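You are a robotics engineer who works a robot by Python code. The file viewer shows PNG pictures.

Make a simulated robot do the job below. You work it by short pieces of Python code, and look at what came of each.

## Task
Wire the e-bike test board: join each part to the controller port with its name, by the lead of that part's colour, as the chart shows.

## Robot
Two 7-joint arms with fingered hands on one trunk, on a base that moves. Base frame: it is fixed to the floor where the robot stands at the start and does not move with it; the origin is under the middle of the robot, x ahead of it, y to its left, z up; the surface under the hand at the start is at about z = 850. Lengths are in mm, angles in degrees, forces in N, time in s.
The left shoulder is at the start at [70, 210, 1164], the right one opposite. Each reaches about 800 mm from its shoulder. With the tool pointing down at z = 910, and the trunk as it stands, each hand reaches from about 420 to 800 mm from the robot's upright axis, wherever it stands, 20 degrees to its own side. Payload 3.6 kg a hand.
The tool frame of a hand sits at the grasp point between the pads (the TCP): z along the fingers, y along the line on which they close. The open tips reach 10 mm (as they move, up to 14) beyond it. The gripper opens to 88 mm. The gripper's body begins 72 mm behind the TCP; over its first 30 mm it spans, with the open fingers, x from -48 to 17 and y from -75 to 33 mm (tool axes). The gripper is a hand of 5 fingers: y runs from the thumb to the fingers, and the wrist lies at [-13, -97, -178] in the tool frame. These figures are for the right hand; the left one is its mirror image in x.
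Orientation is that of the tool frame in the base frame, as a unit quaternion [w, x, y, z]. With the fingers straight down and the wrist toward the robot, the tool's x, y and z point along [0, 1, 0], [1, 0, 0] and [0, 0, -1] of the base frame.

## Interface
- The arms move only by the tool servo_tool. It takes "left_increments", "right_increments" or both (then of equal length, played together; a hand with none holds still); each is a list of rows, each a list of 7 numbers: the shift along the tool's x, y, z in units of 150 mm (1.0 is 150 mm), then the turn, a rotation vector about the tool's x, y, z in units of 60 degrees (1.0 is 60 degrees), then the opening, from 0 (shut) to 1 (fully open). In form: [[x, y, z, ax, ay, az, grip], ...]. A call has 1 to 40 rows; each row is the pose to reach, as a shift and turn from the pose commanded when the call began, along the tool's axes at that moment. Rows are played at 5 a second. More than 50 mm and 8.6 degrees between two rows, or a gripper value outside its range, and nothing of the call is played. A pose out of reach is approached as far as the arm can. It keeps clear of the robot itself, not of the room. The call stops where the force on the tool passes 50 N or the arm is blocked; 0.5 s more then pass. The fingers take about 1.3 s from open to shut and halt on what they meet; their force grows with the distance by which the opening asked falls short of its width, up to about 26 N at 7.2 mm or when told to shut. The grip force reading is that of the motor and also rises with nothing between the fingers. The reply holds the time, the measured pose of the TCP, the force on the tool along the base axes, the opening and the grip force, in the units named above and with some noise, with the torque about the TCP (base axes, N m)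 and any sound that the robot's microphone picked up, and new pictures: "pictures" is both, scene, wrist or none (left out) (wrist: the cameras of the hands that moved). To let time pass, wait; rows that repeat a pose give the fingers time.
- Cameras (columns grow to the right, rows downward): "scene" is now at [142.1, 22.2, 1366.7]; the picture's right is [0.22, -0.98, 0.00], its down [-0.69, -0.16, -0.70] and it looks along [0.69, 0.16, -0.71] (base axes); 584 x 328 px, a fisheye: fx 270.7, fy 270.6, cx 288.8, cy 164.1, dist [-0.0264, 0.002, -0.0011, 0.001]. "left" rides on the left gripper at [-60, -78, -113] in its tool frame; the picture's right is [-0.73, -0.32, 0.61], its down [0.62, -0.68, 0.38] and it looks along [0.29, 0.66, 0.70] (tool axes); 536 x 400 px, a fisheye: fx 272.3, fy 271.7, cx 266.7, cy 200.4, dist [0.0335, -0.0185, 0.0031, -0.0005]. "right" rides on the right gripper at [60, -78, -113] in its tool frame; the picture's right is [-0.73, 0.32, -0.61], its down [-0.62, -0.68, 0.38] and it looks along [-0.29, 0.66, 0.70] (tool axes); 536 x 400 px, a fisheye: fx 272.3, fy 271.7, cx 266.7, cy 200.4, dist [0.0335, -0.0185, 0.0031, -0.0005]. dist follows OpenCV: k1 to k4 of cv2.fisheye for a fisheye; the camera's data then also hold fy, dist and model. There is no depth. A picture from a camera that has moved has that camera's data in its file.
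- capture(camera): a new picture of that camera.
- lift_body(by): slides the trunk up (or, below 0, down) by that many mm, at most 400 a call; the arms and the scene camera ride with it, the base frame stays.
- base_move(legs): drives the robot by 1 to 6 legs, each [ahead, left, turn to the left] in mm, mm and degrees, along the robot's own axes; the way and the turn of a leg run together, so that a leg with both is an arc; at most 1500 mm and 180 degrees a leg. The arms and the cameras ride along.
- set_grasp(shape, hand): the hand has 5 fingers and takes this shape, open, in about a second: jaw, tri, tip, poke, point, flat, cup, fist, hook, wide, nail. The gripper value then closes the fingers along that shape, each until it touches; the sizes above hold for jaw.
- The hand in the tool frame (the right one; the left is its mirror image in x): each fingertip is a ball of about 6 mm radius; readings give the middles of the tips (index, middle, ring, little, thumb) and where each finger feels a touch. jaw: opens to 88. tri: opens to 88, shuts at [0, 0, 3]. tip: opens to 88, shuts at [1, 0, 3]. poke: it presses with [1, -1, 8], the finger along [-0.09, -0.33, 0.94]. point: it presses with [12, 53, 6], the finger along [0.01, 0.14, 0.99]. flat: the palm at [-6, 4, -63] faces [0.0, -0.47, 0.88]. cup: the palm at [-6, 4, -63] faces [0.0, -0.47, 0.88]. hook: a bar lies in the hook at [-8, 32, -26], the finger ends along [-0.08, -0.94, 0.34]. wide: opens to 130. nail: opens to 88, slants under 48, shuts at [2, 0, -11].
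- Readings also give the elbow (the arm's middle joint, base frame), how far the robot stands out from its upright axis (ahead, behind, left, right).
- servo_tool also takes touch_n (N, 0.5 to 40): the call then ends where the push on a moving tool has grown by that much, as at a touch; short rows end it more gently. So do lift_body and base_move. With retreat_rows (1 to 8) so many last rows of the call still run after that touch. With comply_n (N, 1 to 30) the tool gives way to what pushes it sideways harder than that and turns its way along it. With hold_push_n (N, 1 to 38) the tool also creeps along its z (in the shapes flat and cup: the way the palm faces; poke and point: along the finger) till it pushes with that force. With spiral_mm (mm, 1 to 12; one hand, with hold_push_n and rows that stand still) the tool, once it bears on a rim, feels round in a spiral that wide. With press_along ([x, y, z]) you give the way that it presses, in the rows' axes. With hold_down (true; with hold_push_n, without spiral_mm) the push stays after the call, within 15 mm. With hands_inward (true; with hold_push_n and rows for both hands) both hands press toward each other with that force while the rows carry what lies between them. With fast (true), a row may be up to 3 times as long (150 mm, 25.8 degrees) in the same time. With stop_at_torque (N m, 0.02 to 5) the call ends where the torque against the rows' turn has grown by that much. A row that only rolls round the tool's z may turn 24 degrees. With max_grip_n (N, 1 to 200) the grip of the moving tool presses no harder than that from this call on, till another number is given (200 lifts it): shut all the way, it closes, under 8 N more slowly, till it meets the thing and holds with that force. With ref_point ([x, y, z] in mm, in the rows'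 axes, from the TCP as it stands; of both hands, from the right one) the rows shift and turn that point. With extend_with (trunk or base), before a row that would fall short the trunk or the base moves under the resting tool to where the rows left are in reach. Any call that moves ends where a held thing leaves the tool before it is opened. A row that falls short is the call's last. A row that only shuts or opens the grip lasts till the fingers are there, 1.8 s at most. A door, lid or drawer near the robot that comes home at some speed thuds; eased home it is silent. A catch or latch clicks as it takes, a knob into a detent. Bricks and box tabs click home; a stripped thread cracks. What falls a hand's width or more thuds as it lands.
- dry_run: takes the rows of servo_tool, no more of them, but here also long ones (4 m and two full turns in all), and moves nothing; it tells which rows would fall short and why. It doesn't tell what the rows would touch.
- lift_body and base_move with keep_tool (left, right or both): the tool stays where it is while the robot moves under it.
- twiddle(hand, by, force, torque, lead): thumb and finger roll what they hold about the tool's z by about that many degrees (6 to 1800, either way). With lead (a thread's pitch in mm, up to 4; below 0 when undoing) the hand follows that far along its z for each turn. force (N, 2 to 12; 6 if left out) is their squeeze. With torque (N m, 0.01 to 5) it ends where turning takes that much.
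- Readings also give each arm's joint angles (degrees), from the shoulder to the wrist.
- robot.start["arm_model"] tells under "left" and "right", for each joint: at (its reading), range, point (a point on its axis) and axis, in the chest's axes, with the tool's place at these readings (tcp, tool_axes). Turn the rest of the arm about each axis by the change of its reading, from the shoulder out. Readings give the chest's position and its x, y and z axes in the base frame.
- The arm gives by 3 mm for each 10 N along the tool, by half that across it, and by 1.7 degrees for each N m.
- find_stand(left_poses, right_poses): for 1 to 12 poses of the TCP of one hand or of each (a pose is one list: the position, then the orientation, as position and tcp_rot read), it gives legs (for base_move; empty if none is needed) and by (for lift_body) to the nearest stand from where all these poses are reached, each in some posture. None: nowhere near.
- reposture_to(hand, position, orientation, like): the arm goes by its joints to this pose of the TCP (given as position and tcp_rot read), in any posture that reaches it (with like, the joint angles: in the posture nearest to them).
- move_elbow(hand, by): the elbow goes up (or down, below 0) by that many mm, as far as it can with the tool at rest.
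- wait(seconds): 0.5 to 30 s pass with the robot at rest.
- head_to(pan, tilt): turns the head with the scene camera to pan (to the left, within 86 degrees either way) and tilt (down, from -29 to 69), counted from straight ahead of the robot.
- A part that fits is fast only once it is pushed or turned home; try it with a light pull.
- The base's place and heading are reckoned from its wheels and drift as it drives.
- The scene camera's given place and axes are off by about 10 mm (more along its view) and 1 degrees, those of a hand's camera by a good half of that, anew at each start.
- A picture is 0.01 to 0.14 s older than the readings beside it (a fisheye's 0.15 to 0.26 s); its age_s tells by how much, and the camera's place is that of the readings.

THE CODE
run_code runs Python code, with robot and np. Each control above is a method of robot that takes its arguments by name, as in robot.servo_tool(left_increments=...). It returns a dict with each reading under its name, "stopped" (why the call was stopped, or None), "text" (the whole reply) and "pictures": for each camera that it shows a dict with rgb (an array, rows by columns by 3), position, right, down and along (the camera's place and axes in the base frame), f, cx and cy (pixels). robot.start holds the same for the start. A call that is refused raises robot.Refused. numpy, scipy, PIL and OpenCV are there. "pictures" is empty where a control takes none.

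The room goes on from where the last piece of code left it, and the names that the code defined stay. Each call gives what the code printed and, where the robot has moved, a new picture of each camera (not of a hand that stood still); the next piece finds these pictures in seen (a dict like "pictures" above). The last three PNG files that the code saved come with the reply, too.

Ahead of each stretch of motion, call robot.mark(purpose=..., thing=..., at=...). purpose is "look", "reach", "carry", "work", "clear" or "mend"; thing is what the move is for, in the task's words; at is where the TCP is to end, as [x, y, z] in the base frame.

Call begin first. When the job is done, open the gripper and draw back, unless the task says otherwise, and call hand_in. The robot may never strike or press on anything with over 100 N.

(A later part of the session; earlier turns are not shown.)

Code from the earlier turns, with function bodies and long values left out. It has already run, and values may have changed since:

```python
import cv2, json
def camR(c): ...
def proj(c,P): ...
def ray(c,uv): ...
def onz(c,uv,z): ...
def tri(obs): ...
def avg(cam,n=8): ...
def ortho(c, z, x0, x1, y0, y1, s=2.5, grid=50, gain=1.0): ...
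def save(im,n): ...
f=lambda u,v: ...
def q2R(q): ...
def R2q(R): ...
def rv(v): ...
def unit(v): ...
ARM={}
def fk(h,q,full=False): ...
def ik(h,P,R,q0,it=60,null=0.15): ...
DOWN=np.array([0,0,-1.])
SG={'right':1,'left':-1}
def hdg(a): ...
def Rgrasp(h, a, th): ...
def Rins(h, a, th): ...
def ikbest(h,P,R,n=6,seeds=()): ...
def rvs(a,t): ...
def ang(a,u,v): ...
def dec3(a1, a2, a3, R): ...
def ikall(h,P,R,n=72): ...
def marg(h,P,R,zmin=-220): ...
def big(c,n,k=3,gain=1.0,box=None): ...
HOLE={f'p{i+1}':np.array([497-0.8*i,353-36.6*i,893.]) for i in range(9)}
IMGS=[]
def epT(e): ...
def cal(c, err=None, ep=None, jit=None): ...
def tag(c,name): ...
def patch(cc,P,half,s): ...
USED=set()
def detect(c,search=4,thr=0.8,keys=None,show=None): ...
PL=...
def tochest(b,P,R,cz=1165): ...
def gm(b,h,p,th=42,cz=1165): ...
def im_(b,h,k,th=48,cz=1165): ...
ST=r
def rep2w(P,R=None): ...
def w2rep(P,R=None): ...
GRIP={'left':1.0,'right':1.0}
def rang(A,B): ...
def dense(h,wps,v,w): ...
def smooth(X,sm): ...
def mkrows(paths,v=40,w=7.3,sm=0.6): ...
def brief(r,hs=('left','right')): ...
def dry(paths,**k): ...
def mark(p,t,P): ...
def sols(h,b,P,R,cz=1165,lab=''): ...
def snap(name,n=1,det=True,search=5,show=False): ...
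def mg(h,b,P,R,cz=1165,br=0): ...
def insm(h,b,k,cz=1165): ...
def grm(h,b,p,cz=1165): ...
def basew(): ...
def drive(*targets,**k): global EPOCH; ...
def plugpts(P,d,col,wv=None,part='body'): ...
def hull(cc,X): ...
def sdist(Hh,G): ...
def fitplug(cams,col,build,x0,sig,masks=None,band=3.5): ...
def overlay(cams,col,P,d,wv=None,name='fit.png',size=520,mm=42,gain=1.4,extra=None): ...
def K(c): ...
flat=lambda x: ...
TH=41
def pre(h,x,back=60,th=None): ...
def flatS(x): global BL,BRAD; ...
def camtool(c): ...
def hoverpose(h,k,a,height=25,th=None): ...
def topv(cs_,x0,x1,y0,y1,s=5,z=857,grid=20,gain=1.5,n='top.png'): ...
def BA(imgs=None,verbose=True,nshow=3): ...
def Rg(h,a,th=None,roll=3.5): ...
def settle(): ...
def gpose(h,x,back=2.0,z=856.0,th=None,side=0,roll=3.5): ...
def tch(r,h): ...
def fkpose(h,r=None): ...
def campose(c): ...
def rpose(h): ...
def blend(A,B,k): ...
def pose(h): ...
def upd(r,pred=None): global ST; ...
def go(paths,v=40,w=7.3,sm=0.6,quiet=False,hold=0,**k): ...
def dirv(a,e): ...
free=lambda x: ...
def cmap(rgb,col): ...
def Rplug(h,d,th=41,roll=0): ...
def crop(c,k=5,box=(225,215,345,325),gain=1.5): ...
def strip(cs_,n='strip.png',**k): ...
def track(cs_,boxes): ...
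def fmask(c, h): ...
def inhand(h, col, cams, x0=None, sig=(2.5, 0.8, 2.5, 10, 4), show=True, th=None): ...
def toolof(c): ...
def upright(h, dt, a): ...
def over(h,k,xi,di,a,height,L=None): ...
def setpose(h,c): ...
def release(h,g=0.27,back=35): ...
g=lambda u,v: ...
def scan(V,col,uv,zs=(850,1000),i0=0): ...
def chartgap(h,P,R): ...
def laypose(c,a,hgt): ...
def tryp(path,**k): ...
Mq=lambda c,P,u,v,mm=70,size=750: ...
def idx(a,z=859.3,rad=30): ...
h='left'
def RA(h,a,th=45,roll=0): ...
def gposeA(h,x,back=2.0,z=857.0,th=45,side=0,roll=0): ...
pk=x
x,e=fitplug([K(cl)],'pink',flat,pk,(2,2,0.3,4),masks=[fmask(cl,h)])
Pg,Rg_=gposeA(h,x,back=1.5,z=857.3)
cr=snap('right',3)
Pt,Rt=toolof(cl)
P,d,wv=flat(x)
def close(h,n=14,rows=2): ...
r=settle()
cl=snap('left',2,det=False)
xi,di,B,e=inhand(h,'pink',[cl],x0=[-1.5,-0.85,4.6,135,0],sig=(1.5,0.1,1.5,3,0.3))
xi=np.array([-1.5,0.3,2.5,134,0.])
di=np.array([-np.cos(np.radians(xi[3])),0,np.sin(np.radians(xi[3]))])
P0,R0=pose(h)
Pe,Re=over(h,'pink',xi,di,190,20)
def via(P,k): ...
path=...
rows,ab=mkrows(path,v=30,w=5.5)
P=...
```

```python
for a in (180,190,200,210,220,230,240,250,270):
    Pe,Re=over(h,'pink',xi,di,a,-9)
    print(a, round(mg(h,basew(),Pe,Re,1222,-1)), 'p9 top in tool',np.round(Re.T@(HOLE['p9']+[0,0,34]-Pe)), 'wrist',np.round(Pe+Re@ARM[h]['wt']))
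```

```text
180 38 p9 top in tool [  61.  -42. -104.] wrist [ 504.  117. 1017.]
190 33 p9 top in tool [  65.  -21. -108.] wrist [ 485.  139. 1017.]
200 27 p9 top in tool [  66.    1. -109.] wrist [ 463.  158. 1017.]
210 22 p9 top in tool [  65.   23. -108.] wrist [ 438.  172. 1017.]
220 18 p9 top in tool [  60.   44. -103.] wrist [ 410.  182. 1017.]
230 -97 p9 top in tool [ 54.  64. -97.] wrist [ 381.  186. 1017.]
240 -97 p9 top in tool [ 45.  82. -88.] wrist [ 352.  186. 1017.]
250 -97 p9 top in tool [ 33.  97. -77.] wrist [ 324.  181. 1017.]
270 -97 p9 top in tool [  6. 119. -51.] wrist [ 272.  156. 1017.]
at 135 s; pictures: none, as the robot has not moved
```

```python
Pe,Re=over(h,'pink',xi,di,205,20)
path={h:[via(P0+[-4,-6,18],0.0),via([705,250,950],0.25),via([640,90,1000],0.55),via([500,35,1000],0.85),via([385,22,960],1),(Pe,Re,0)]}
if tryp(path,v=28,w=5.5):
    mark('carry','pink lead, plug to the TAIL LAMP socket',Pe)
    r=go(path,v=28,w=5.5); tch(r,h); r=settle(); tch(r,h)
    cl=snap('left',2); cs=snap('scene',3); cr=snap('right',3); BA()
    big(cr,'r.png',2,1.3); big(cs,'s.png',2.5,1.3,box=(150,20,520,280))
    xi2,di2,B,e=inhand(h,'pink',[cl,cr,cs],x0=xi,sig=(2,0.3,2,6,1)); print(xi2,di2,B[0],e)
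```

```text
26 rows every row is in reach
t 140.5 stopped: None | base [175.3, 196.6, -9.8] chest z 1220.6
  >> left_touch [[-0.7, 8.3, 3.4], None, None, None, [-0.4, -5.4, 1.5]]
  >> left joints allow a turn about the tool's z of [360.0, -170.0]
  left [370.9   21.58 926.51] F [0.5, 0.1, -0.4] w 9.6 gf 14.6 q [  65   22 -105  125   40  -31   78]
   w 9.6 gf 14.6 tips [-1.4, 10.9, 3.5] [-0.4, -8.2, 2.2] touch [[-0.7, 8.3, 3.4], None, None, None, [-0.4, -5.4, 1.5]]
   w 9.6 gf 14.0 tips [-1.4, 10.9, 3.5] [-0.4, -8.2, 2.2] touch [[-0.5, 8.1, 3.3], None, None, None, [-0.5, -5.5, 2.3]]
left [-5.94 -7.21  4.93 -0.32  0.39  0.15] sd [0.29 0.18 0.47 0.05 0.04 0.06]
right [-5.21  6.61  1.53 -0.06 -0.12  0.1 ] sd [0.43 0.61 0.45 0.04 0.06 0.04]
EP [2.83 2.05 0.17] [0.39 0.37 0.05] p1 [497.2  350.72 896.64] p9 [487.7   62.56 896.66] [0.39 0.46 0.37] row z 884.6
right 17 rms 0.05 max 0.16 jit [ 0.11 -0.15  0.12  0.06  0.04 -0.02]
scene 7 rms 0.04 max 0.08 jit [ 0.31  0.09 -0.09  0.   -0.05 -0.01]
right 7 rms 0.10 max 0.27 jit [-0.24 -0.2   0.36  0.08  0.01  0.05]
[ -0.45   9.52  11.24 128.57   7.85] [0.62 0.14 0.77] [366.39  10.36 920.48] 0.38251459144510697
at 141 s; pictures: scene, left, r.png, s.png, fit.png
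```

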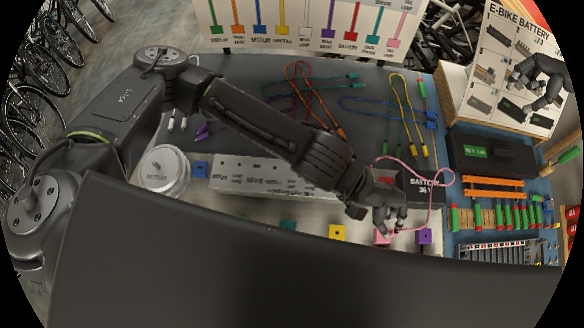

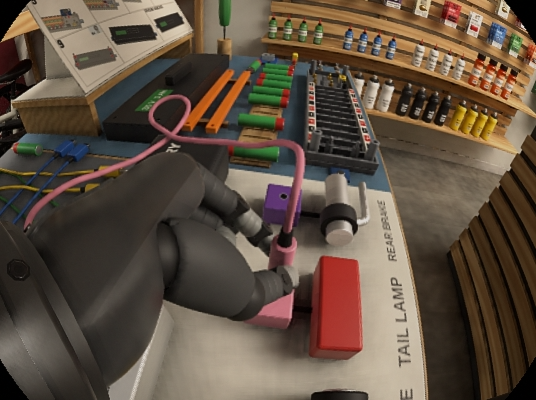

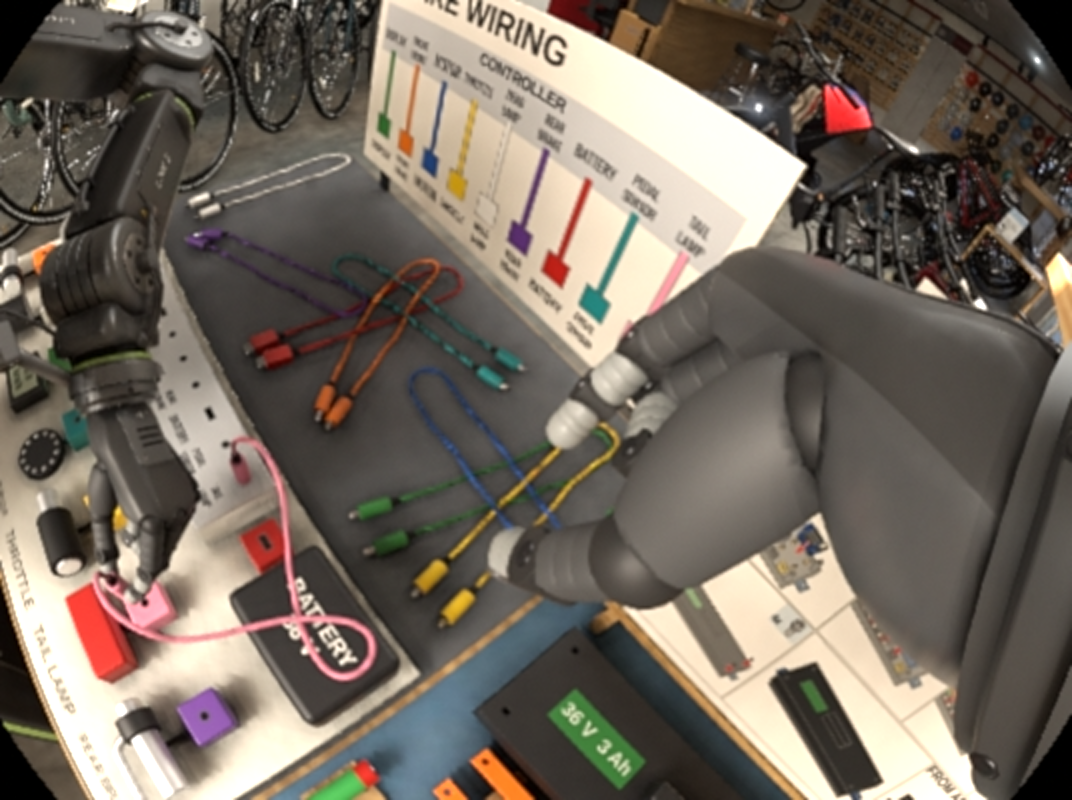

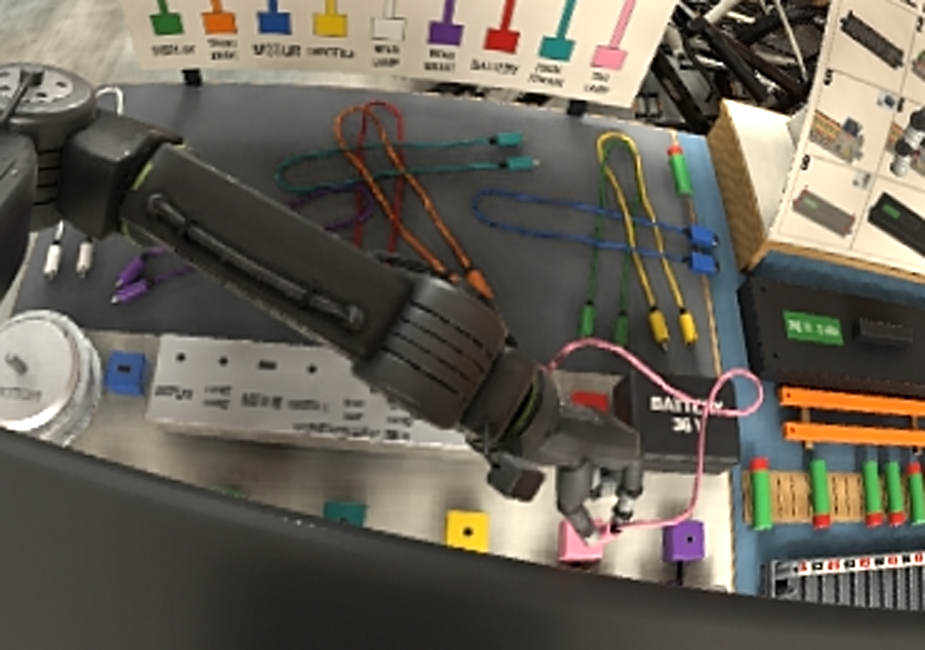

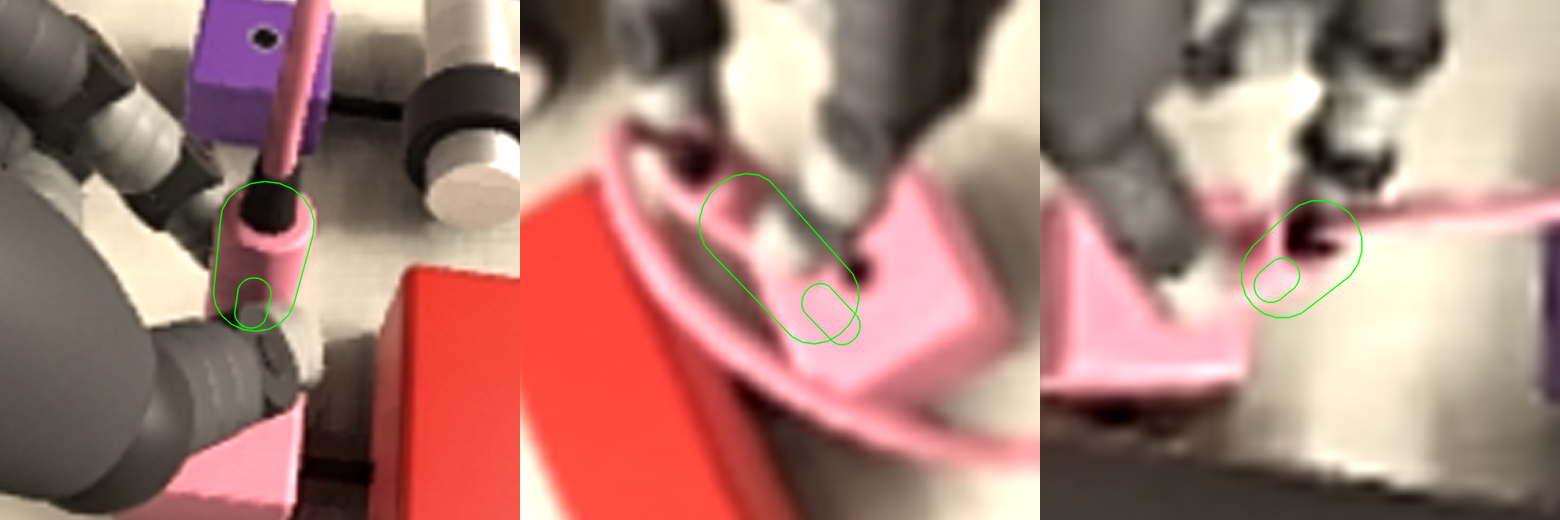

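```python
xi2,di2,B,e=inhand(h,'pink',[cl],x0=[-2.2,1.2,1.5,134,0],sig=(1.5,0.05,1.5,4,0.3),show=False); print(xi2,di2,B[0],e)
Pt,Rt=toolof(cl)
ex=[Pt+Rt@np.array(ST['left_fingertips'][i]) for i in (0,4)]+[B[0]-B[1]*19,B[0]-B[1]*13,HOLE['pink']]
overlay([K(cl),K(cr),K(cs)],'pink',*B,mm=32,extra=ex,gain=1.0)
print('tip',B[0]+B[1]*22,'dir',B[1],'hole',HOLE['pink'])
```

```text
[ -3.81   1.31   1.35 131.29  -0.28] [ 0.66 -0.    0.75] [366.93  19.69 929.93] 0.2267215164294761
tip [365.98  19.34 907.96] dir [-0.04 -0.02 -1.  ] hole [368.97  20.19 884.47]
at 141 s; pictures: fit.png
```

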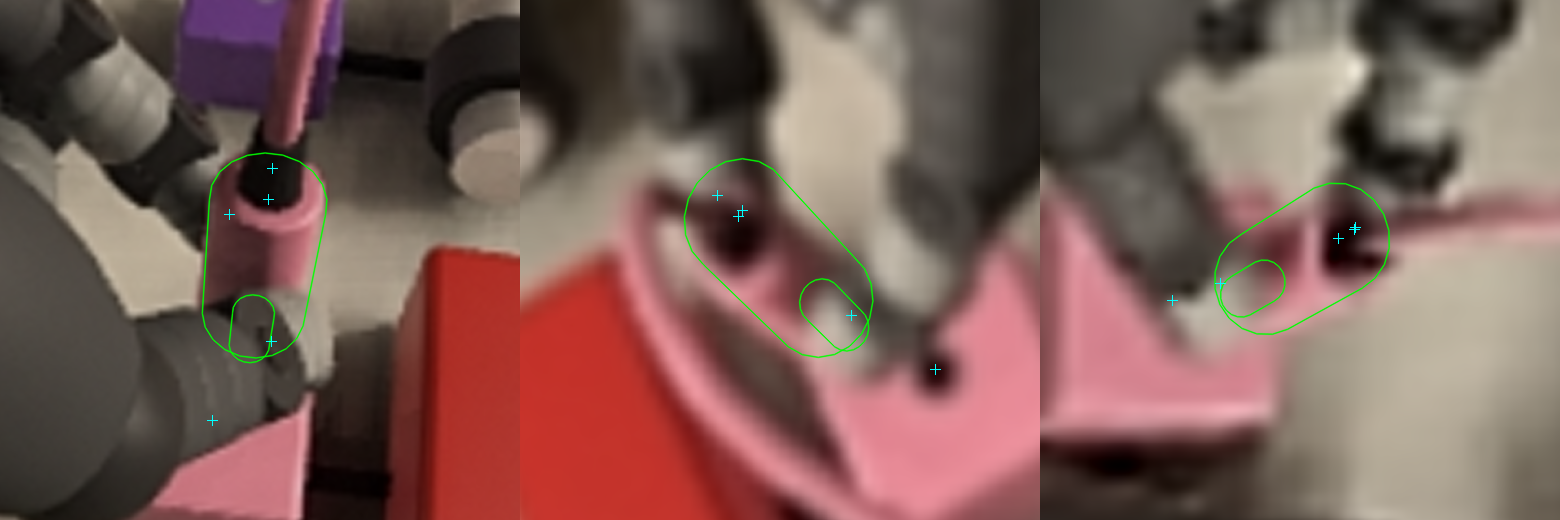

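```python
print(cl['obs'],proj(K(cl),HOLE['purple']))
cl2=snap('left',4,det=False); cr2=snap('right',6); cs2=snap('scene',6); BA(verbose=False)
Q=B[0]-B[1]*16
overlay([K(cl2),K(cr2),K(cs2)],None,Q,None,mm=25,extra=[Q,HOLE['pink']],gain=1.2)
overlay([K(cl2),K(cr2),K(cs2)],None,HOLE['purple'],None,mm=25,extra=[HOLE['purple']],gain=1.2,name='f2.png',size=300)
print(toolof(cl)[0],toolof(cl2)[0],pose(h)[0],rep2w(*rpose(h))[0])
```

```text
{} [[284.47 197.12]]
[369.73  22.45 928.26] [369.73  22.45 928.26] [370.68  21.55 926.03] [370.    21.41 924.9 ]
at 141 s; pictures: fit.png, f2.png
```

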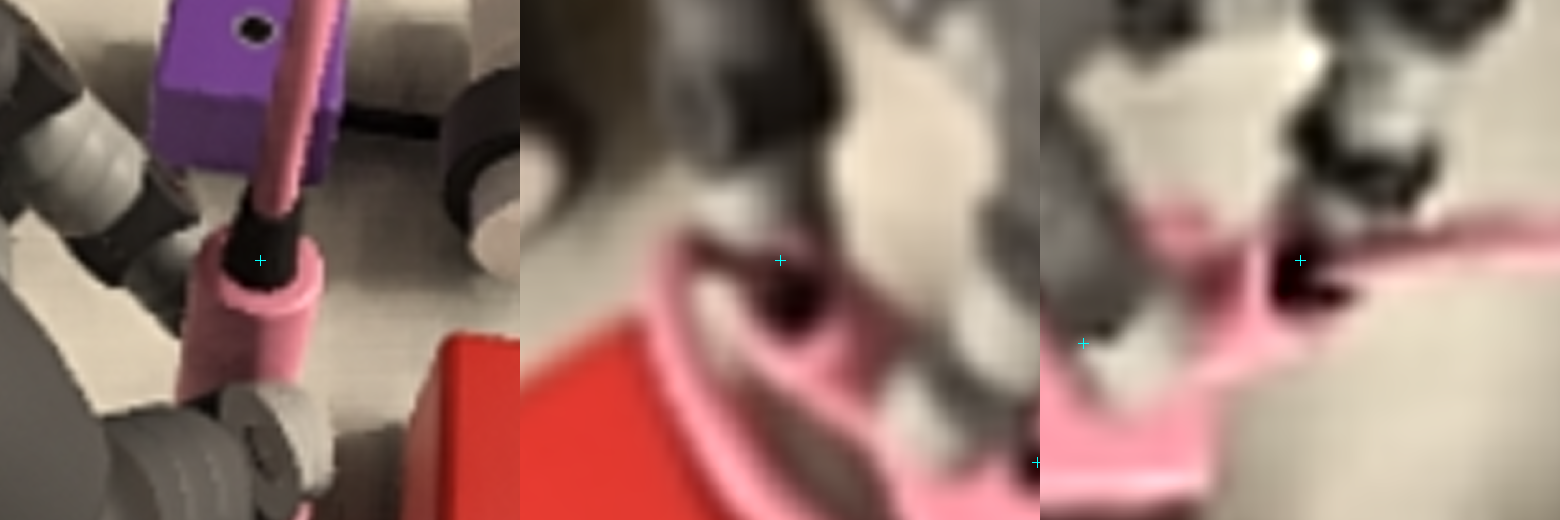

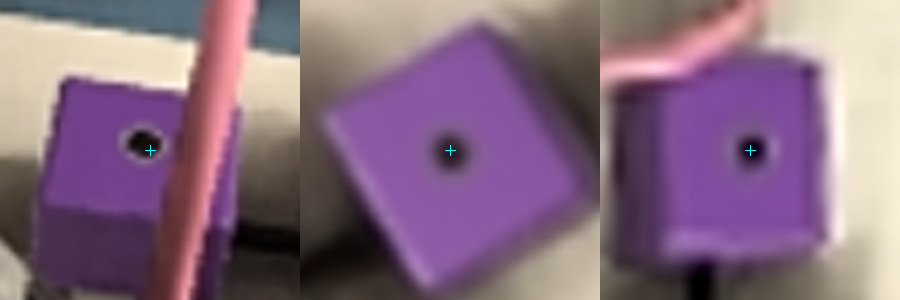

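```python
V=[K(cl2),K(cr2),K(cs2)]
uv=[Mq(V[0],Q,263,248,25,520),Mq(V[1],Q,790-520,296,25,520),Mq(V[2],Q,1297-1040,275,25,520)]
print(tri(list(zip(V,uv))),tri(list(zip(V[1:],uv[1:]))),Q)
cl2['obs']={'purple':Mq(V[0],HOLE['purple'],143,144,25,300)}; cl2['js']=2; IMGS.append(cl2); BA(nshow=1)
V=[K(cl2),K(cr2),K(cs2)]
print(tri(list(zip(V,uv))), toolof(cl2)[0])
xi2,di2,B,e=inhand(h,'pink',[cl2],x0=[-2.2,1.2,1.5,134,0],sig=(1.5,0.05,1.5,4,0.3),show=False); print(xi2,di2,B[0],B[0]-16*B[1],B[0]+22*B[1],HOLE['pink'])
Pt,Rt=toolof(cl2); print('pinch',Pt+Rt@[-0.8,1.3,2.8])
```

```text
(array([366.82,  18.05, 943.71]), [2.2522040079701866, 0.33083064307023735, 0.6997647737797765]) (array([366.49,  18.65, 942.18]), [0.2363845804280836, 0.1805068508553143]) [367.62  19.94 945.92]
left [-5.93 -7.19  4.95 -0.33  0.4   0.14] sd [0.29 0.18 0.47 0.05 0.04 0.05]
right [-5.14  6.6   1.66 -0.05 -0.13  0.1 ] sd [0.42 0.6  0.45 0.04 0.06 0.04]
EP [2.84 2.09 0.17] [0.39 0.37 0.05] p1 [497.17 350.72 896.65] p9 [487.74  62.58 896.66] [0.39 0.46 0.37] row z 884.6
left 1 rms 0.02 max 0.02 jit [ 0.53  0.45 -0.03 -0.1   0.12  0.01]
(array([366.52,  18.25, 943.34]), [1.5231283590662854, 0.24246130921992076, 0.5125624133548254]) [368.79  22.94 927.87]
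[ -3.76   1.31   1.4  131.37  -0.27] [ 0.66 -0.    0.75] [366.    20.2  929.47] [366.7   20.42 945.45] [365.05  19.89 907.49] [369.04  20.18 884.49]
pinch [367.05  20.7  926.41]
at 141 s; pictures: none, as the robot has not moved
```

```python
P0,R0=pose(h)
mark('work','pink plug into the TAIL LAMP socket',P0+[2,0.7,-30])
r=go({h:[(P0+[2,0.7,-17.5],R0,0)]},v=9,touch_n=3); settle()
cl2=snap('left',2,det=False); cr2=snap('right',5); cs2=snap('scene',5); BA(verbose=False)
V=[K(cl2),K(cr2),K(cs2)]
Q=np.array([366.6,18.5,943])+[2,0.7,-17.5]
overlay(V,None,Q,None,mm=25,extra=[Q,HOLE['pink'],HOLE['pink']+[0,0,41]],gain=1.2)
print(toolof(cl2)[0],pose(h)[0],rep2w(*rpose(h))[0])
```

```text
t 142.7 stopped: None | base [175.3, 196.6, -9.8] chest z 1220.6
  >> left_touch [[-1.0, 7.4, 3.6], None, None, None, [-3.8, -5.1, 3.7]]
  >> left joints allow a turn about the tool's z of [360.0, -180.0]
  left [372.75  22.54 908.37] F [0.5, 0.1, 0.1] w 7.6 gf 6.3 q [  64   22 -107  122   40  -29   77]
[371.33  24.18 911.48] [372.84  22.74 908.29] [373.    23.17 908.1 ]
at 143 s; pictures: scene, left, fit.png
```

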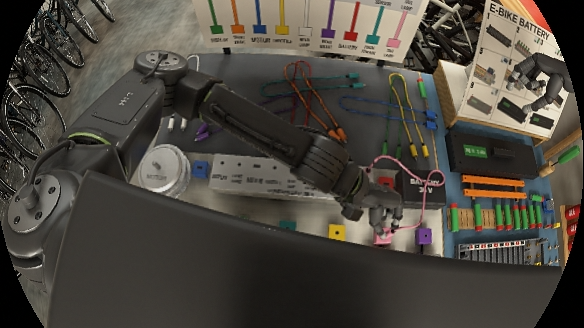

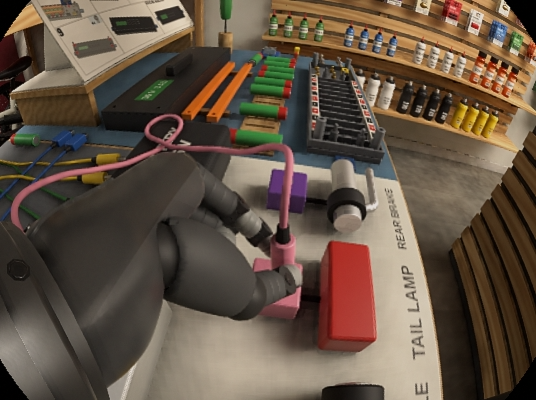

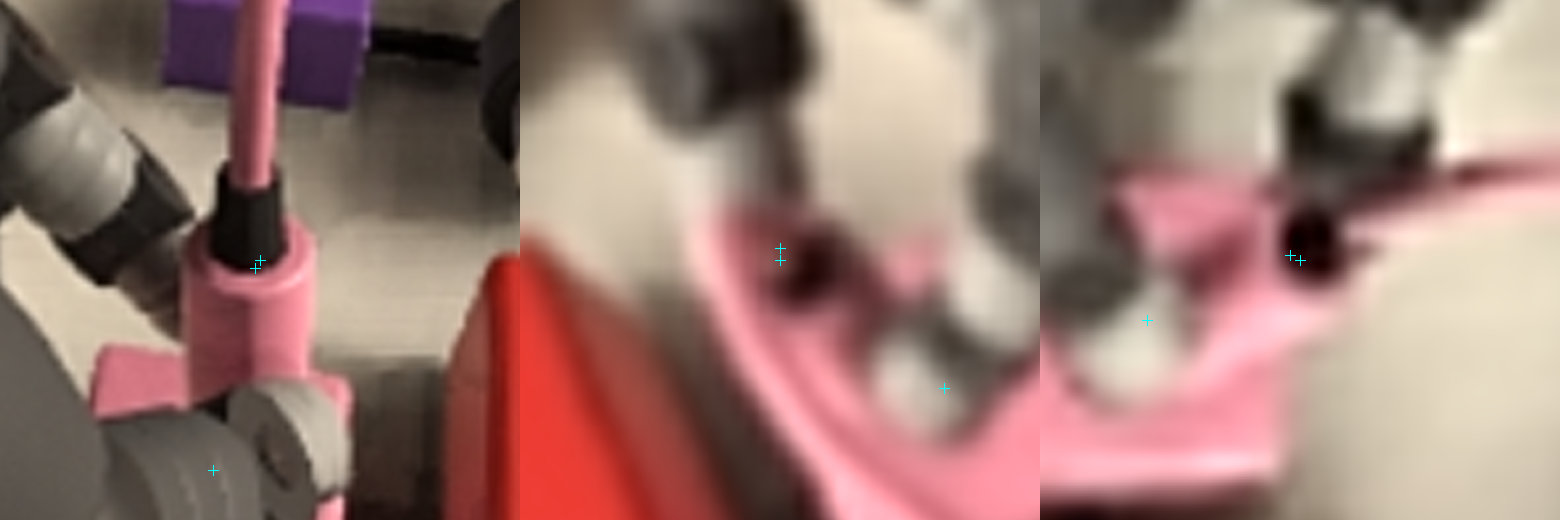

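```python
def sockmask(c,k,grow=2):
    P=HOLE[k]; Q=rv([0,0,np.radians(-1.9)]); pts=np.array([P+Q@[i*15,j*15,z] for i in(-1,1) for j in(-1,1) for z in (0,-30)])
    m=np.zeros(c['rgb'].shape[:2],np.uint8); cv2.fillConvexPoly(m,np.round(cv2.convexHull(proj(c,pts).astype(np.float32))).astype(np.int32),1)
    return cv2.dilate(m,np.ones((2*grow+1,2*grow+1),np.uint8))>0
def inhand(h,col,cams,x0=None,sig=(2.5,0.8,2.5,10,4),show=True,th=None,sock=None):
    c0=cams[0]; Pt,Rt=toolof(c0); s=SG[h]
    def dt(x): return np.array([s*np.cos(np.radians(x[3]))*np.cos(np.radians(x[4])),np.sin(np.radians(x[4])),np.sin(np.radians(x[3]))*np.cos(np.radians(x[4]))])
    build=lambda x:(Pt+Rt@x[:3],Rt@dt(x),Rt[:,1])
    if x0 is None: x0=np.array([s*3,-0.7,5.5,th or TH,0])
    V=[K(c) for c in cams]; M=[fmask(c0,h)]+[np.zeros(c['rgb'].shape[:2],bool) for c in cams[1:]]
    if sock: M=[m|sockmask(v,sock) for m,v in zip(M,V)]
    x,e=fitplug(V,col,build,np.array(x0,float),sig,masks=M)
    if show: overlay(V,col,*build(x),mm=32,gain=1.2)
    return x,dt(x),build(x),e
tch(ST,h)
cl2['obs']={}; detect(cl2,keys=['purple'],thr=0.6,show=True)
if cl2['obs']: cl2['js']=2; IMGS.append(cl2); BA(nshow=1)
xi2,di2,B,e=inhand(h,'pink',[cl2],x0=[-2.2,1.2,1.5,130,0],sig=(2,0.05,2,8,1),sock='pink'); print(xi2,di2,B[0],B[1],'tail',B[0]-16*B[1],'tip',B[0]+22*B[1],HOLE['pink'],toolof(cl2)[0])
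V=[K(cl2),K(cr2),K(cs2)]
uv=[Mq(V[0],Q,250,222,25,520),Mq(V[1],Q,805-520,266,25,520),Mq(V[2],Q,1312-1040,245,25,520)]
print(tri(list(zip(V,uv))),tri(list(zip(V[1:],uv[1:]))))
```

```text
w 8.7 gf 5.9 tips [-0.7, 11.2, 3.6] [-3.4, -9.4, 2.2] touch [[-0.7, 7.3, 2.5], None, None, None, [-3.6, -5.3, 3.9]]

[ -3.1    1.24   2.4  132.44 -10.77] [ 0.66 -0.19  0.73] [368.32  21.4  911.9 ] [-0.1   0.16 -0.98] tail [369.96  18.88 927.62] tip [366.07  24.86 890.29] [369.06  20.18 884.48] [371.33  24.18 911.48]
(array([370.21,  17.15, 926.76]), [2.252169484199502, 0.4267708715665055, 0.6600565853828296]) (array([370.26,  17.73, 924.88]), [0.09368936511918033, 0.07178858192034927])
at 143 s; pictures: fit.png
```

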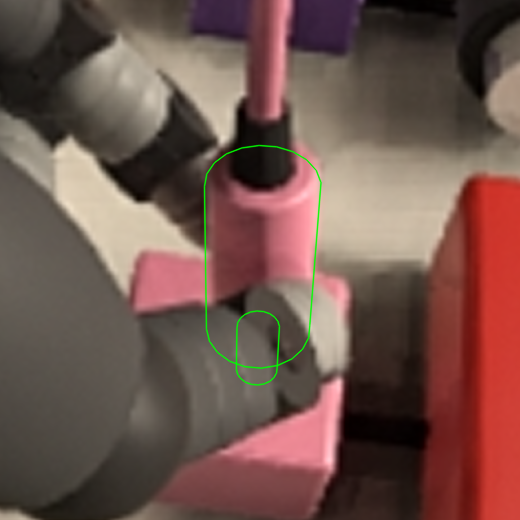

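```python
P0,R0=pose(h); C=np.array([368.8,20.4,910.3]); dW=unit([-0.085,0.14,-0.985])
ax=np.cross(dW,DOWN); Q_=rv(unit(ax)*np.arcsin(np.linalg.norm(ax)))
P1=C+Q_@(P0-C)+[0.2,-0.2,-0.5]; R1=Q_@R0
r=go({h:[(P1,R1,0)]},v=9,w=3.5); tch(r,h); settle()
cl2=snap('left',2,det=False); cr2=snap('right',5); cs2=snap('scene',5); BA(verbose=False)
xi2,di2,B,e=inhand(h,'pink',[cl2],x0=xi2,sig=(2,0.05,2,8,3),sock='pink',show=False); print(xi2,di2,B[0],B[1],'tail',B[0]-16*B[1],'tip',B[0]+22*B[1],HOLE['pink'],toolof(cl2)[0])
V=[K(cl2),K(cr2),K(cs2)]
Q=HOLE['pink']+[0,0,41]
overlay(V,None,Q,None,mm=25,extra=[Q,HOLE['pink']],gain=1.2)
print(toolof(cl2)[0],pose(h)[0],rep2w(*rpose(h))[0])
```

```text
t 145.0 stopped: None | base [175.3, 196.6, -9.8] chest z 1220.6
  >> left_touch [[-1.2, 7.0, 3.5], None, None, None, [-0.9, -5.1, 3.4]]
  >> left joints allow a turn about the tool's z of [320.0, -120.0]
  left [373.33  22.23 908.21] F [0.4, 0.8, 0.1] w 8.1 gf 9.7 q [  57   25 -104  123   28  -26   74]
   w 8.1 gf 9.7 tips [-1.2, 10.6, 1.9] [0.6, -9.7, 2.6] touch [[-1.2, 7.0, 3.5], None, None, None, [-0.9, -5.1, 3.4]]
[  4.14   1.23  11.37 161.42 -49.06] [ 0.62 -0.76  0.21] [369.18  17.8  900.4 ] [ 0.01  0.72 -0.69] tail [369.06   6.24 911.46] tip [369.36  33.71 885.2 ] [369.08  20.18 884.47] [372.19  22.53 911.2 ]
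[372.19  22.53 911.2 ] [373.44  22.23 908.48] [373.63  22.18 909.1 ]
at 146 s; pictures: scene, left, fit.png
```

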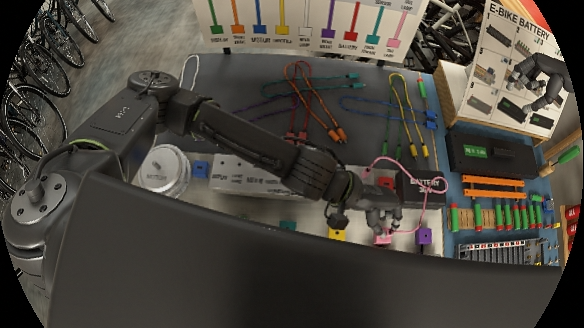

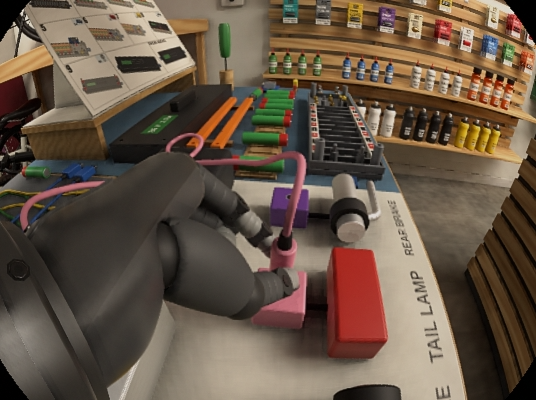

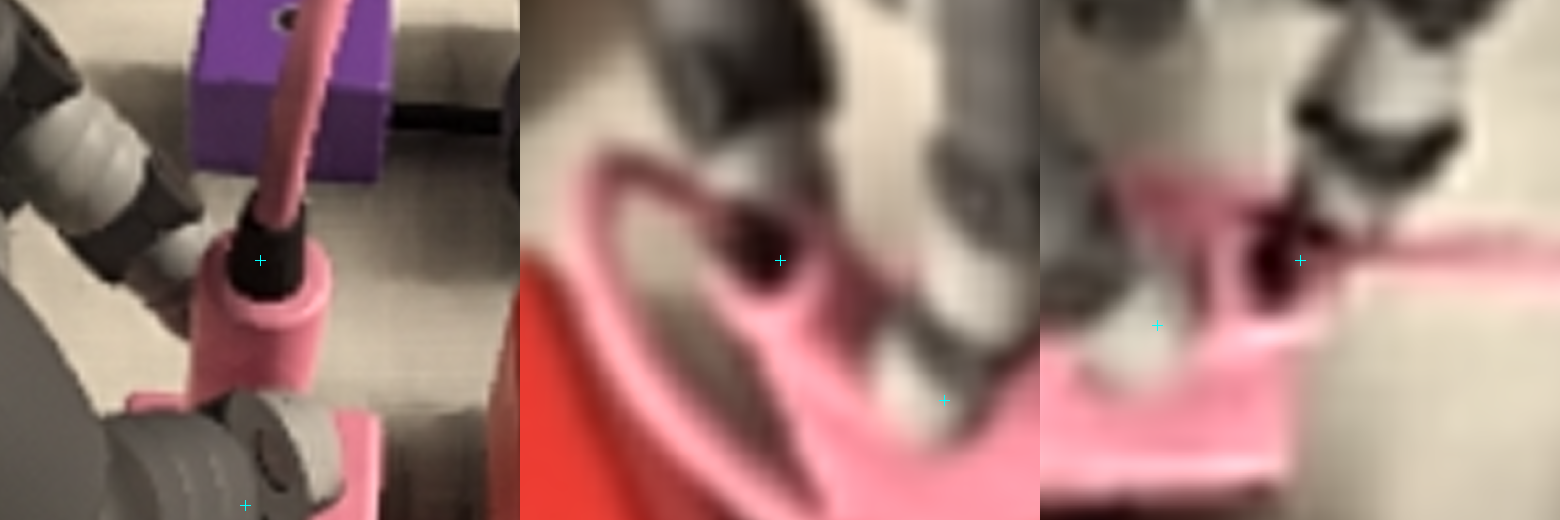

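```python
tch(ST,h)
xi2,di2,B,e=inhand(h,'pink',[cl2],x0=[-3.5,1.0,1.5,132,0],sig=(1.5,0.05,1.5,5,0.7),sock='pink',show=True); print(xi2,di2,B[0],B[1],'tail',B[0]-16*B[1],'tip',B[0]+22*B[1],HOLE['pink'],toolof(cl2)[0])
uv=[Mq(V[0],Q,268,250,25,520),Mq(V[1],Q,760-520,250,25,520),Mq(V[2],Q,1280-1040,263,25,520)]
print(tri(list(zip(V,uv))),tri(list(zip(V[1:],uv[1:]))))
T=np.mean([robot.capture(camera='left')['left_fingertips'] if 'left_fingertips' in cl2['reading'] else ST['left_fingertips'] for i in range(1)],0); print(T, list(cl2['reading'].keys())[:8])
```

```text
w 8.1 gf 9.0 tips [-1.2, 10.6, 1.9] [-0.7, -10.2, 2.4] touch [[-0.2, 7.8, 2.6], None, None, None, [-1.7, -6.2, 3.5]]
[ -2.56   1.04   3.2  129.44  -0.73] [ 0.64 -0.01  0.77] [368.99  19.8  910.77] [ 0.01 -0.16 -0.99] tail [368.87  22.38 926.56] tip [369.14  16.25 889.06] [369.08  20.18 884.47] [372.19  22.53 911.2 ]
(array([368.35,  21.68, 927.22]), [1.6819169842706274, 0.444199609928756, 0.6272270981366577]) (array([368.28,  22.11, 925.66]), [0.37005002814678756, 0.28561800171937074])
[[ -1.2  10.6   1.9]
 [  6.6  -1.6 -49. ]
 [ 20.8  -3.5 -55.1]
 [ 30.9  -5.1 -59.3]
 [ -0.7 -10.2   2.4]] ['stopped', 'text', 'taken', 'pictures']
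at 146 s; pictures: fit.png
```

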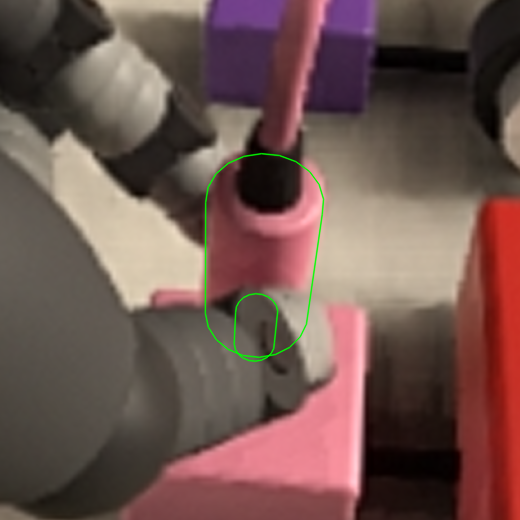

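```python
P0,R0=pose(h); C=np.array([368.7,19.7,910.3]); dW=unit([0.01,-0.14,-0.985])
ax=np.cross(dW,DOWN); Q_=rv(unit(ax)*np.arcsin(np.linalg.norm(ax)))
P1=C+Q_@(P0-C)+[0.3,0.4,-2.5]; R1=Q_@R0
r=go({h:[(P1,R1,0)]},v=9,w=3); tch(r,h); r=settle(); tch(r,h)
cl2=snap('left',2,det=False); cr2=snap('right',5); cs2=snap('scene',5); BA(verbose=False)
xi2,di2,B,e=inhand(h,'pink',[cl2],x0=[-3.0,1.0,2.5,131,0],sig=(1.5,0.05,1.5,5,0.7),sock='pink',show=False); print(xi2,di2,B[0],B[1],'tail',B[0]-16*B[1],'tip',B[0]+22*B[1],HOLE['pink'],toolof(cl2)[0])
V=[K(cl2),K(cr2),K(cs2)]
Q=HOLE['pink']+[0,0,39]
overlay(V,None,Q,None,mm=25,extra=[Q,HOLE['pink']],gain=1.2)
```

```text
t 147.1 stopped: None | base [175.3, 196.6, -9.8] chest z 1220.6
  >> left_touch [[-0.6, 6.4, 3.2], None, None, None, [-1.5, -5.6, 3.6]]
  >> left joints allow a turn about the tool's z of [250.0, -170.0]
  left [373.27  22.78 906.33] F [-0.7, 0.5, 0.0] w 9.6 gf 6.3 q [  62   22 -105  124   35  -33   76]
   w 9.6 gf 6.3 tips [-1.2, 10.6, 1.9] [-0.6, -8.9, 2.6] touch [[-0.6, 6.4, 3.2], None, None, None, [-1.5, -5.6, 3.6]]
   w 9.6 gf 6.6 tips [-2.5, 10.2, 2.9] [-0.6, -8.9, 2.6] touch [[-2.5, 6.6, 2.0], None, None, None, [-1.2, -6.3, 3.6]]
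[ -3.11   1.     3.19 127.18  -0.14] [ 0.6 -0.   0.8] [367.92  21.9  906.58] [-0.03 -0.05 -1.  ] tail [368.36  22.68 922.55] tip [367.32  20.82 884.61] [369.09  20.17 884.47] [371.52  24.68 907.01]
at 148 s; pictures: scene, left, fit.png
```

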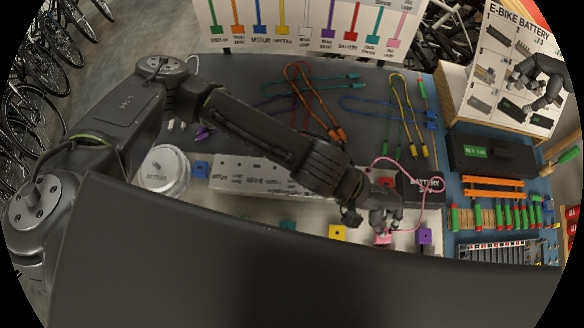

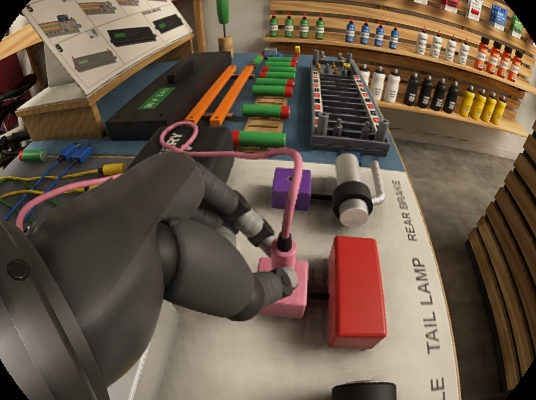

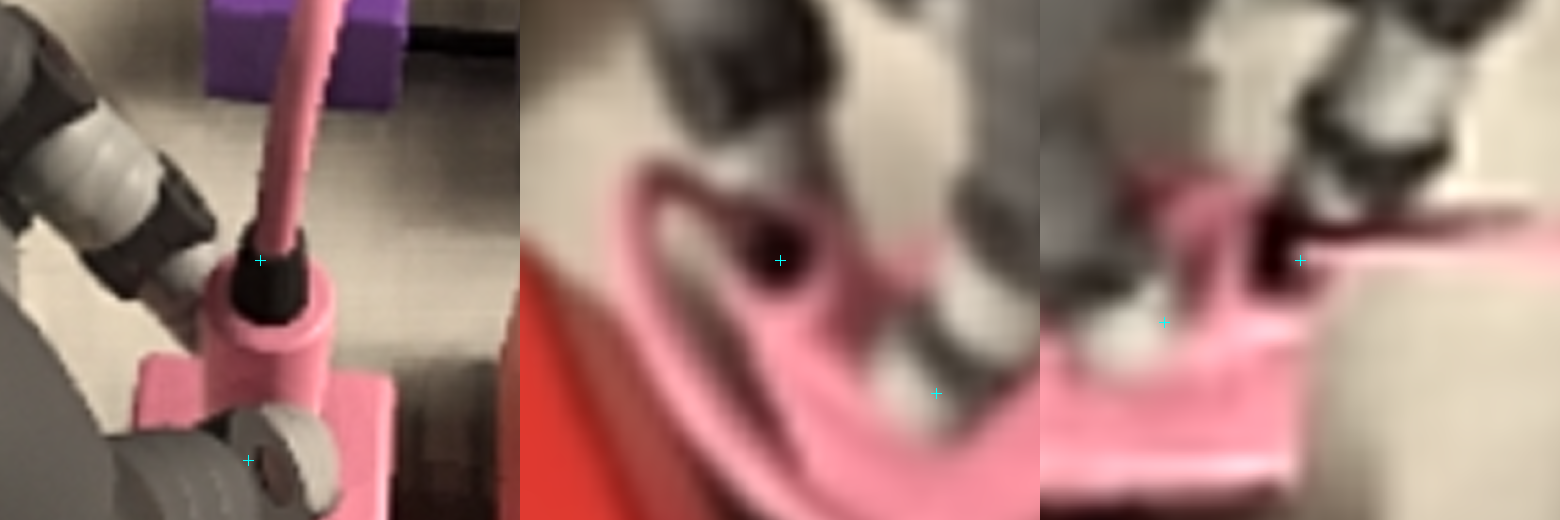

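```python
P0,R0=pose(h)
r=go({h:[(P0+[0.5,0.1,-5.5],R0,0)]},v=1.4,hold=1); tch(r,h)
cl2=snap('left',2,det=False)
xi2,di2,B,e=inhand(h,'pink',[cl2],x0=xi2,sig=(1.5,0.05,1.5,5,0.7),sock='pink',show=True); print(xi2,di2,B[0],B[1],'tip',B[0]+22*B[1])
```

```text
t 149.4 stopped: None | base [175.3, 196.6, -9.8] chest z 1220.7
  >> left_touch [[-0.3, 7.2, 3.5], None, None, None, [-2.5, -6.3, 3.1]]
  >> left joints allow a turn about the tool's z of [250.0, -170.0]
  left [374.39  22.92 901.22] F [0.5, -1.6, 4.3] w 8.5 gf 14.1 q [  62   22 -106  123   35  -32   75]
   w 8.5 gf 14.1 tips [-0.8, 9.3, 3.0] [-1.4, -9.0, 2.1] touch [[-0.3, 7.2, 3.5], None, None, None, [-2.5, -6.3, 3.1]]
[ -5.02   1.     3.49 126.45  -0.16] [ 0.59 -0.    0.8 ] [369.08  20.77 903.72] [-0.04 -0.06 -1.  ] tip [368.27  19.55 881.76]
at 150 s; pictures: scene, left, fit.png
```

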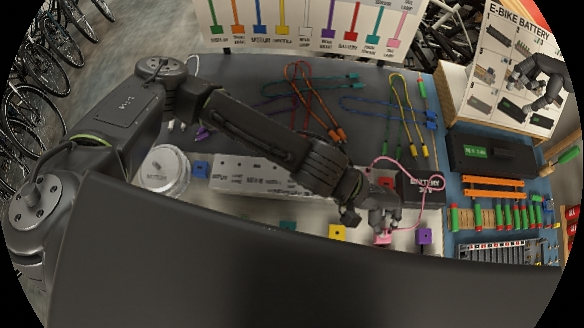

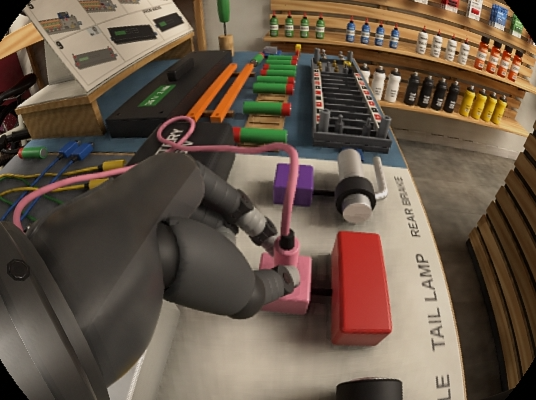

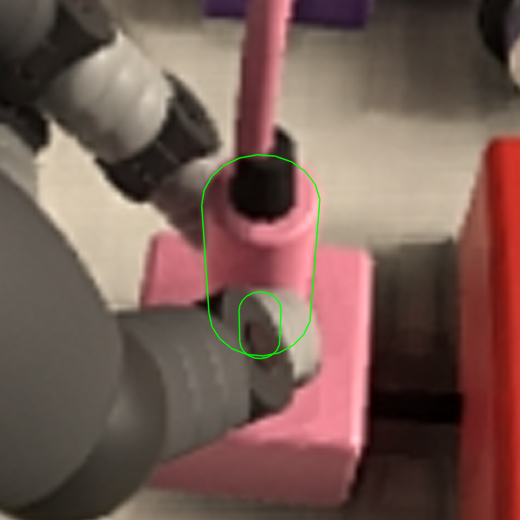

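```python
P0,R0=pose(h)
r=go({h:[(P0+[0.2,-0.8,-10],R0,0)]},v=1.6,hold=1,touch_n=13); tch(r,h)
cl2=snap('left',2,det=False); cr2=snap('right',5); cs2=snap('scene',5); BA(verbose=False)
V=[K(cl2),K(cr2),K(cs2)]
overlay(V,'pink',HOLE['pink']+[0,0,13],DOWN,mm=30,extra=[HOLE['pink']+[0,0,29]],gain=1.2)
```

```text
t 151.8 stopped: None | base [175.3, 196.6, -9.8] chest z 1221.3
  >> left_touch [[-6.0, 5.9, 3.9], None, None, None, [-3.5, -5.9, 2.7]]
  >> left joints allow a turn about the tool's z of [240.0, -170.0]
  >> heard snap
  left [375.27  22.32 891.81] F [3.3, 2.4, 6.7] w 8.6 gf 13.8 q [  61   22 -106  122   35  -32   75]
   w 8.6 gf 13.8 tips [-6.2, 8.0, 3.0] [-2.8, -9.2, 2.5] touch [[-6.0, 5.9, 3.9], None, None, None, [-3.5, -5.9, 2.7]]
code3:8: RuntimeWarning: invalid value encountered in divide
  def unit(v): v=np.array(v,float); return v/np.linalg.norm(v)
code20:53: RuntimeWarning: invalid value encountered in cast
  Hh=hull(c,plugpts(P,d,col,wv,part)); cv2.polylines(im,[np.round((Hh*k+M[:,2])*16).astype(np.int32)],True,(0,255,0) if col!='green' else (255,0,255),1,cv2.LINE_AA,4)
at 152 s; pictures: scene, left, fit.png
```

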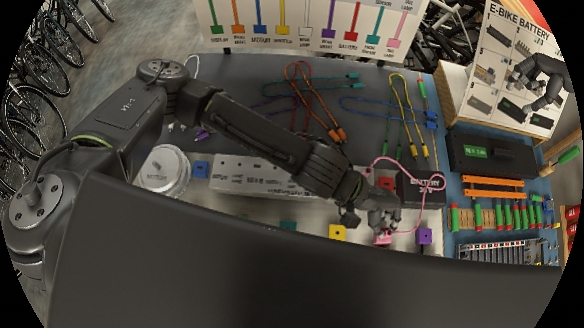

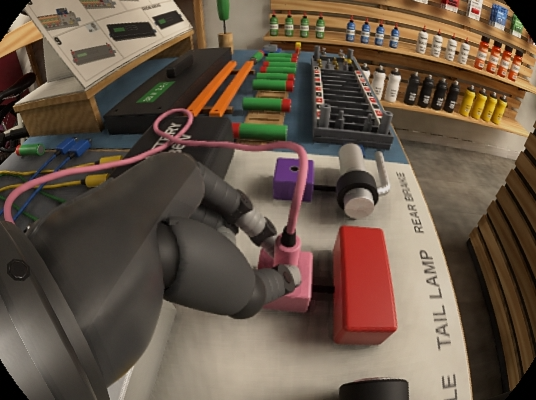

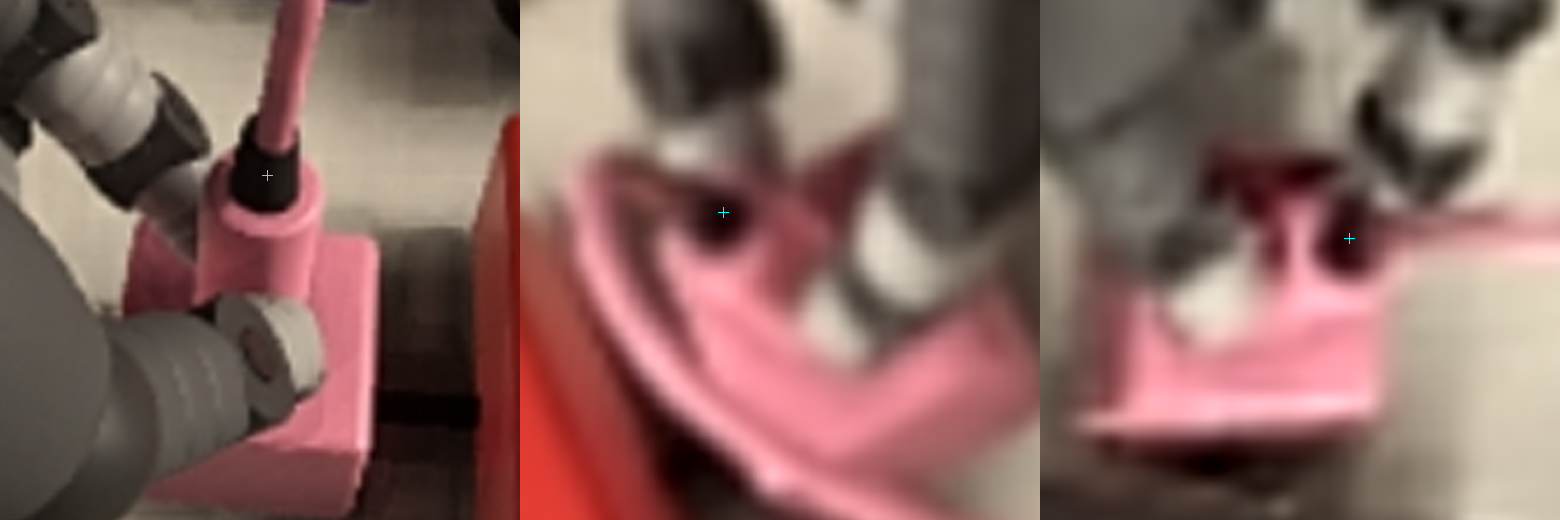

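```python
USED.add('pink') if isinstance(USED,set) else USED.append('pink')
r=release(h)
cr=snap('right',5); cs=snap('scene',5); BA(verbose=False)
PLG={}
for i,p in enumerate(PL['teal']):
    x,e=fitplug([K(cr),K(cs)],'teal',flat,np.array([p[0],p[1],856.7,p[2]],float),(5,5,0.3,10)); print(x,e); PLG['teal',i]=x
x=PLG['teal',0]
overlay([K(cr),K(cs)],'teal',*flat(x),mm=70)
P0,R0=pose(h); Pg,Rg_=gpose(h,x,back=1.5,z=857.3,th=39,roll=0.5); Ph=Pg-Rg_[:,2]*50
A_=(P0,R0); B_=(Ph,Rg_)
path={h:[(P0-R0[:,2]*35,R0,0.27),(P0-R0[:,2]*130+[0,10,10],blend(A_,B_,0.15)[1],0.27),(np.array([640,110,975.]),blend(A_,B_,0.7)[1],0.26),(Ph,Rg_,0.26)]}
tryp(path)
rows,ab=mkrows(path)
for P,R in ab[h][::2]+ab[h][-1:]: print(np.round(P),round(chartgap(h,P,R)),np.round(P+R@[-60,-78,-113]),np.round(P+R@ARM[h]['wt']), round(mg(h,basew(),P,R,1222,-1)))
```

```text
w 25.0 gf 0.0 tips [0.0, 17.6, 3.2] [0.7, -18.5, 1.3] touch None
   F [0.3, -0.9, 0.4] None
[753.85  52.56 857.18 284.36] 0.107362662379185
[786.8   60.42 857.07 282.13] 0.11077135862546082
16 rows every row is in reach
[377.  23. 895.] 356 [ 366.  109. 1018.] [ 446.  167. 1020.] 23
[407.  41. 938.] 336 [ 393.  126. 1061.] [ 470.  188. 1064.] 17
[450.  68. 993.] 321 [ 422.  149. 1116.] [ 488.  222. 1119.] 10
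[509.  83. 994.] 299 [ 464.  155. 1118.] [ 511.  242. 1121.] 11
[573.  96. 985.] 274 [ 512.  153. 1109.] [ 536.  249. 1112.] 15
[636. 107. 973.] 247 [ 563.  147. 1098.] [ 563.  246. 1101.] 22
[699.  98. 932.] 212 [ 620.  118. 1058.] [ 595.  213. 1063.] 31
[744.  88. 900.] 182 [ 663.   93. 1026.] [ 622.  183. 1031.] 27
[746.  88. 898.] 181 [ 665.   92. 1025.] [ 623.  182. 1029.] 27
at 154 s; pictures: scene, left, fit.png
```

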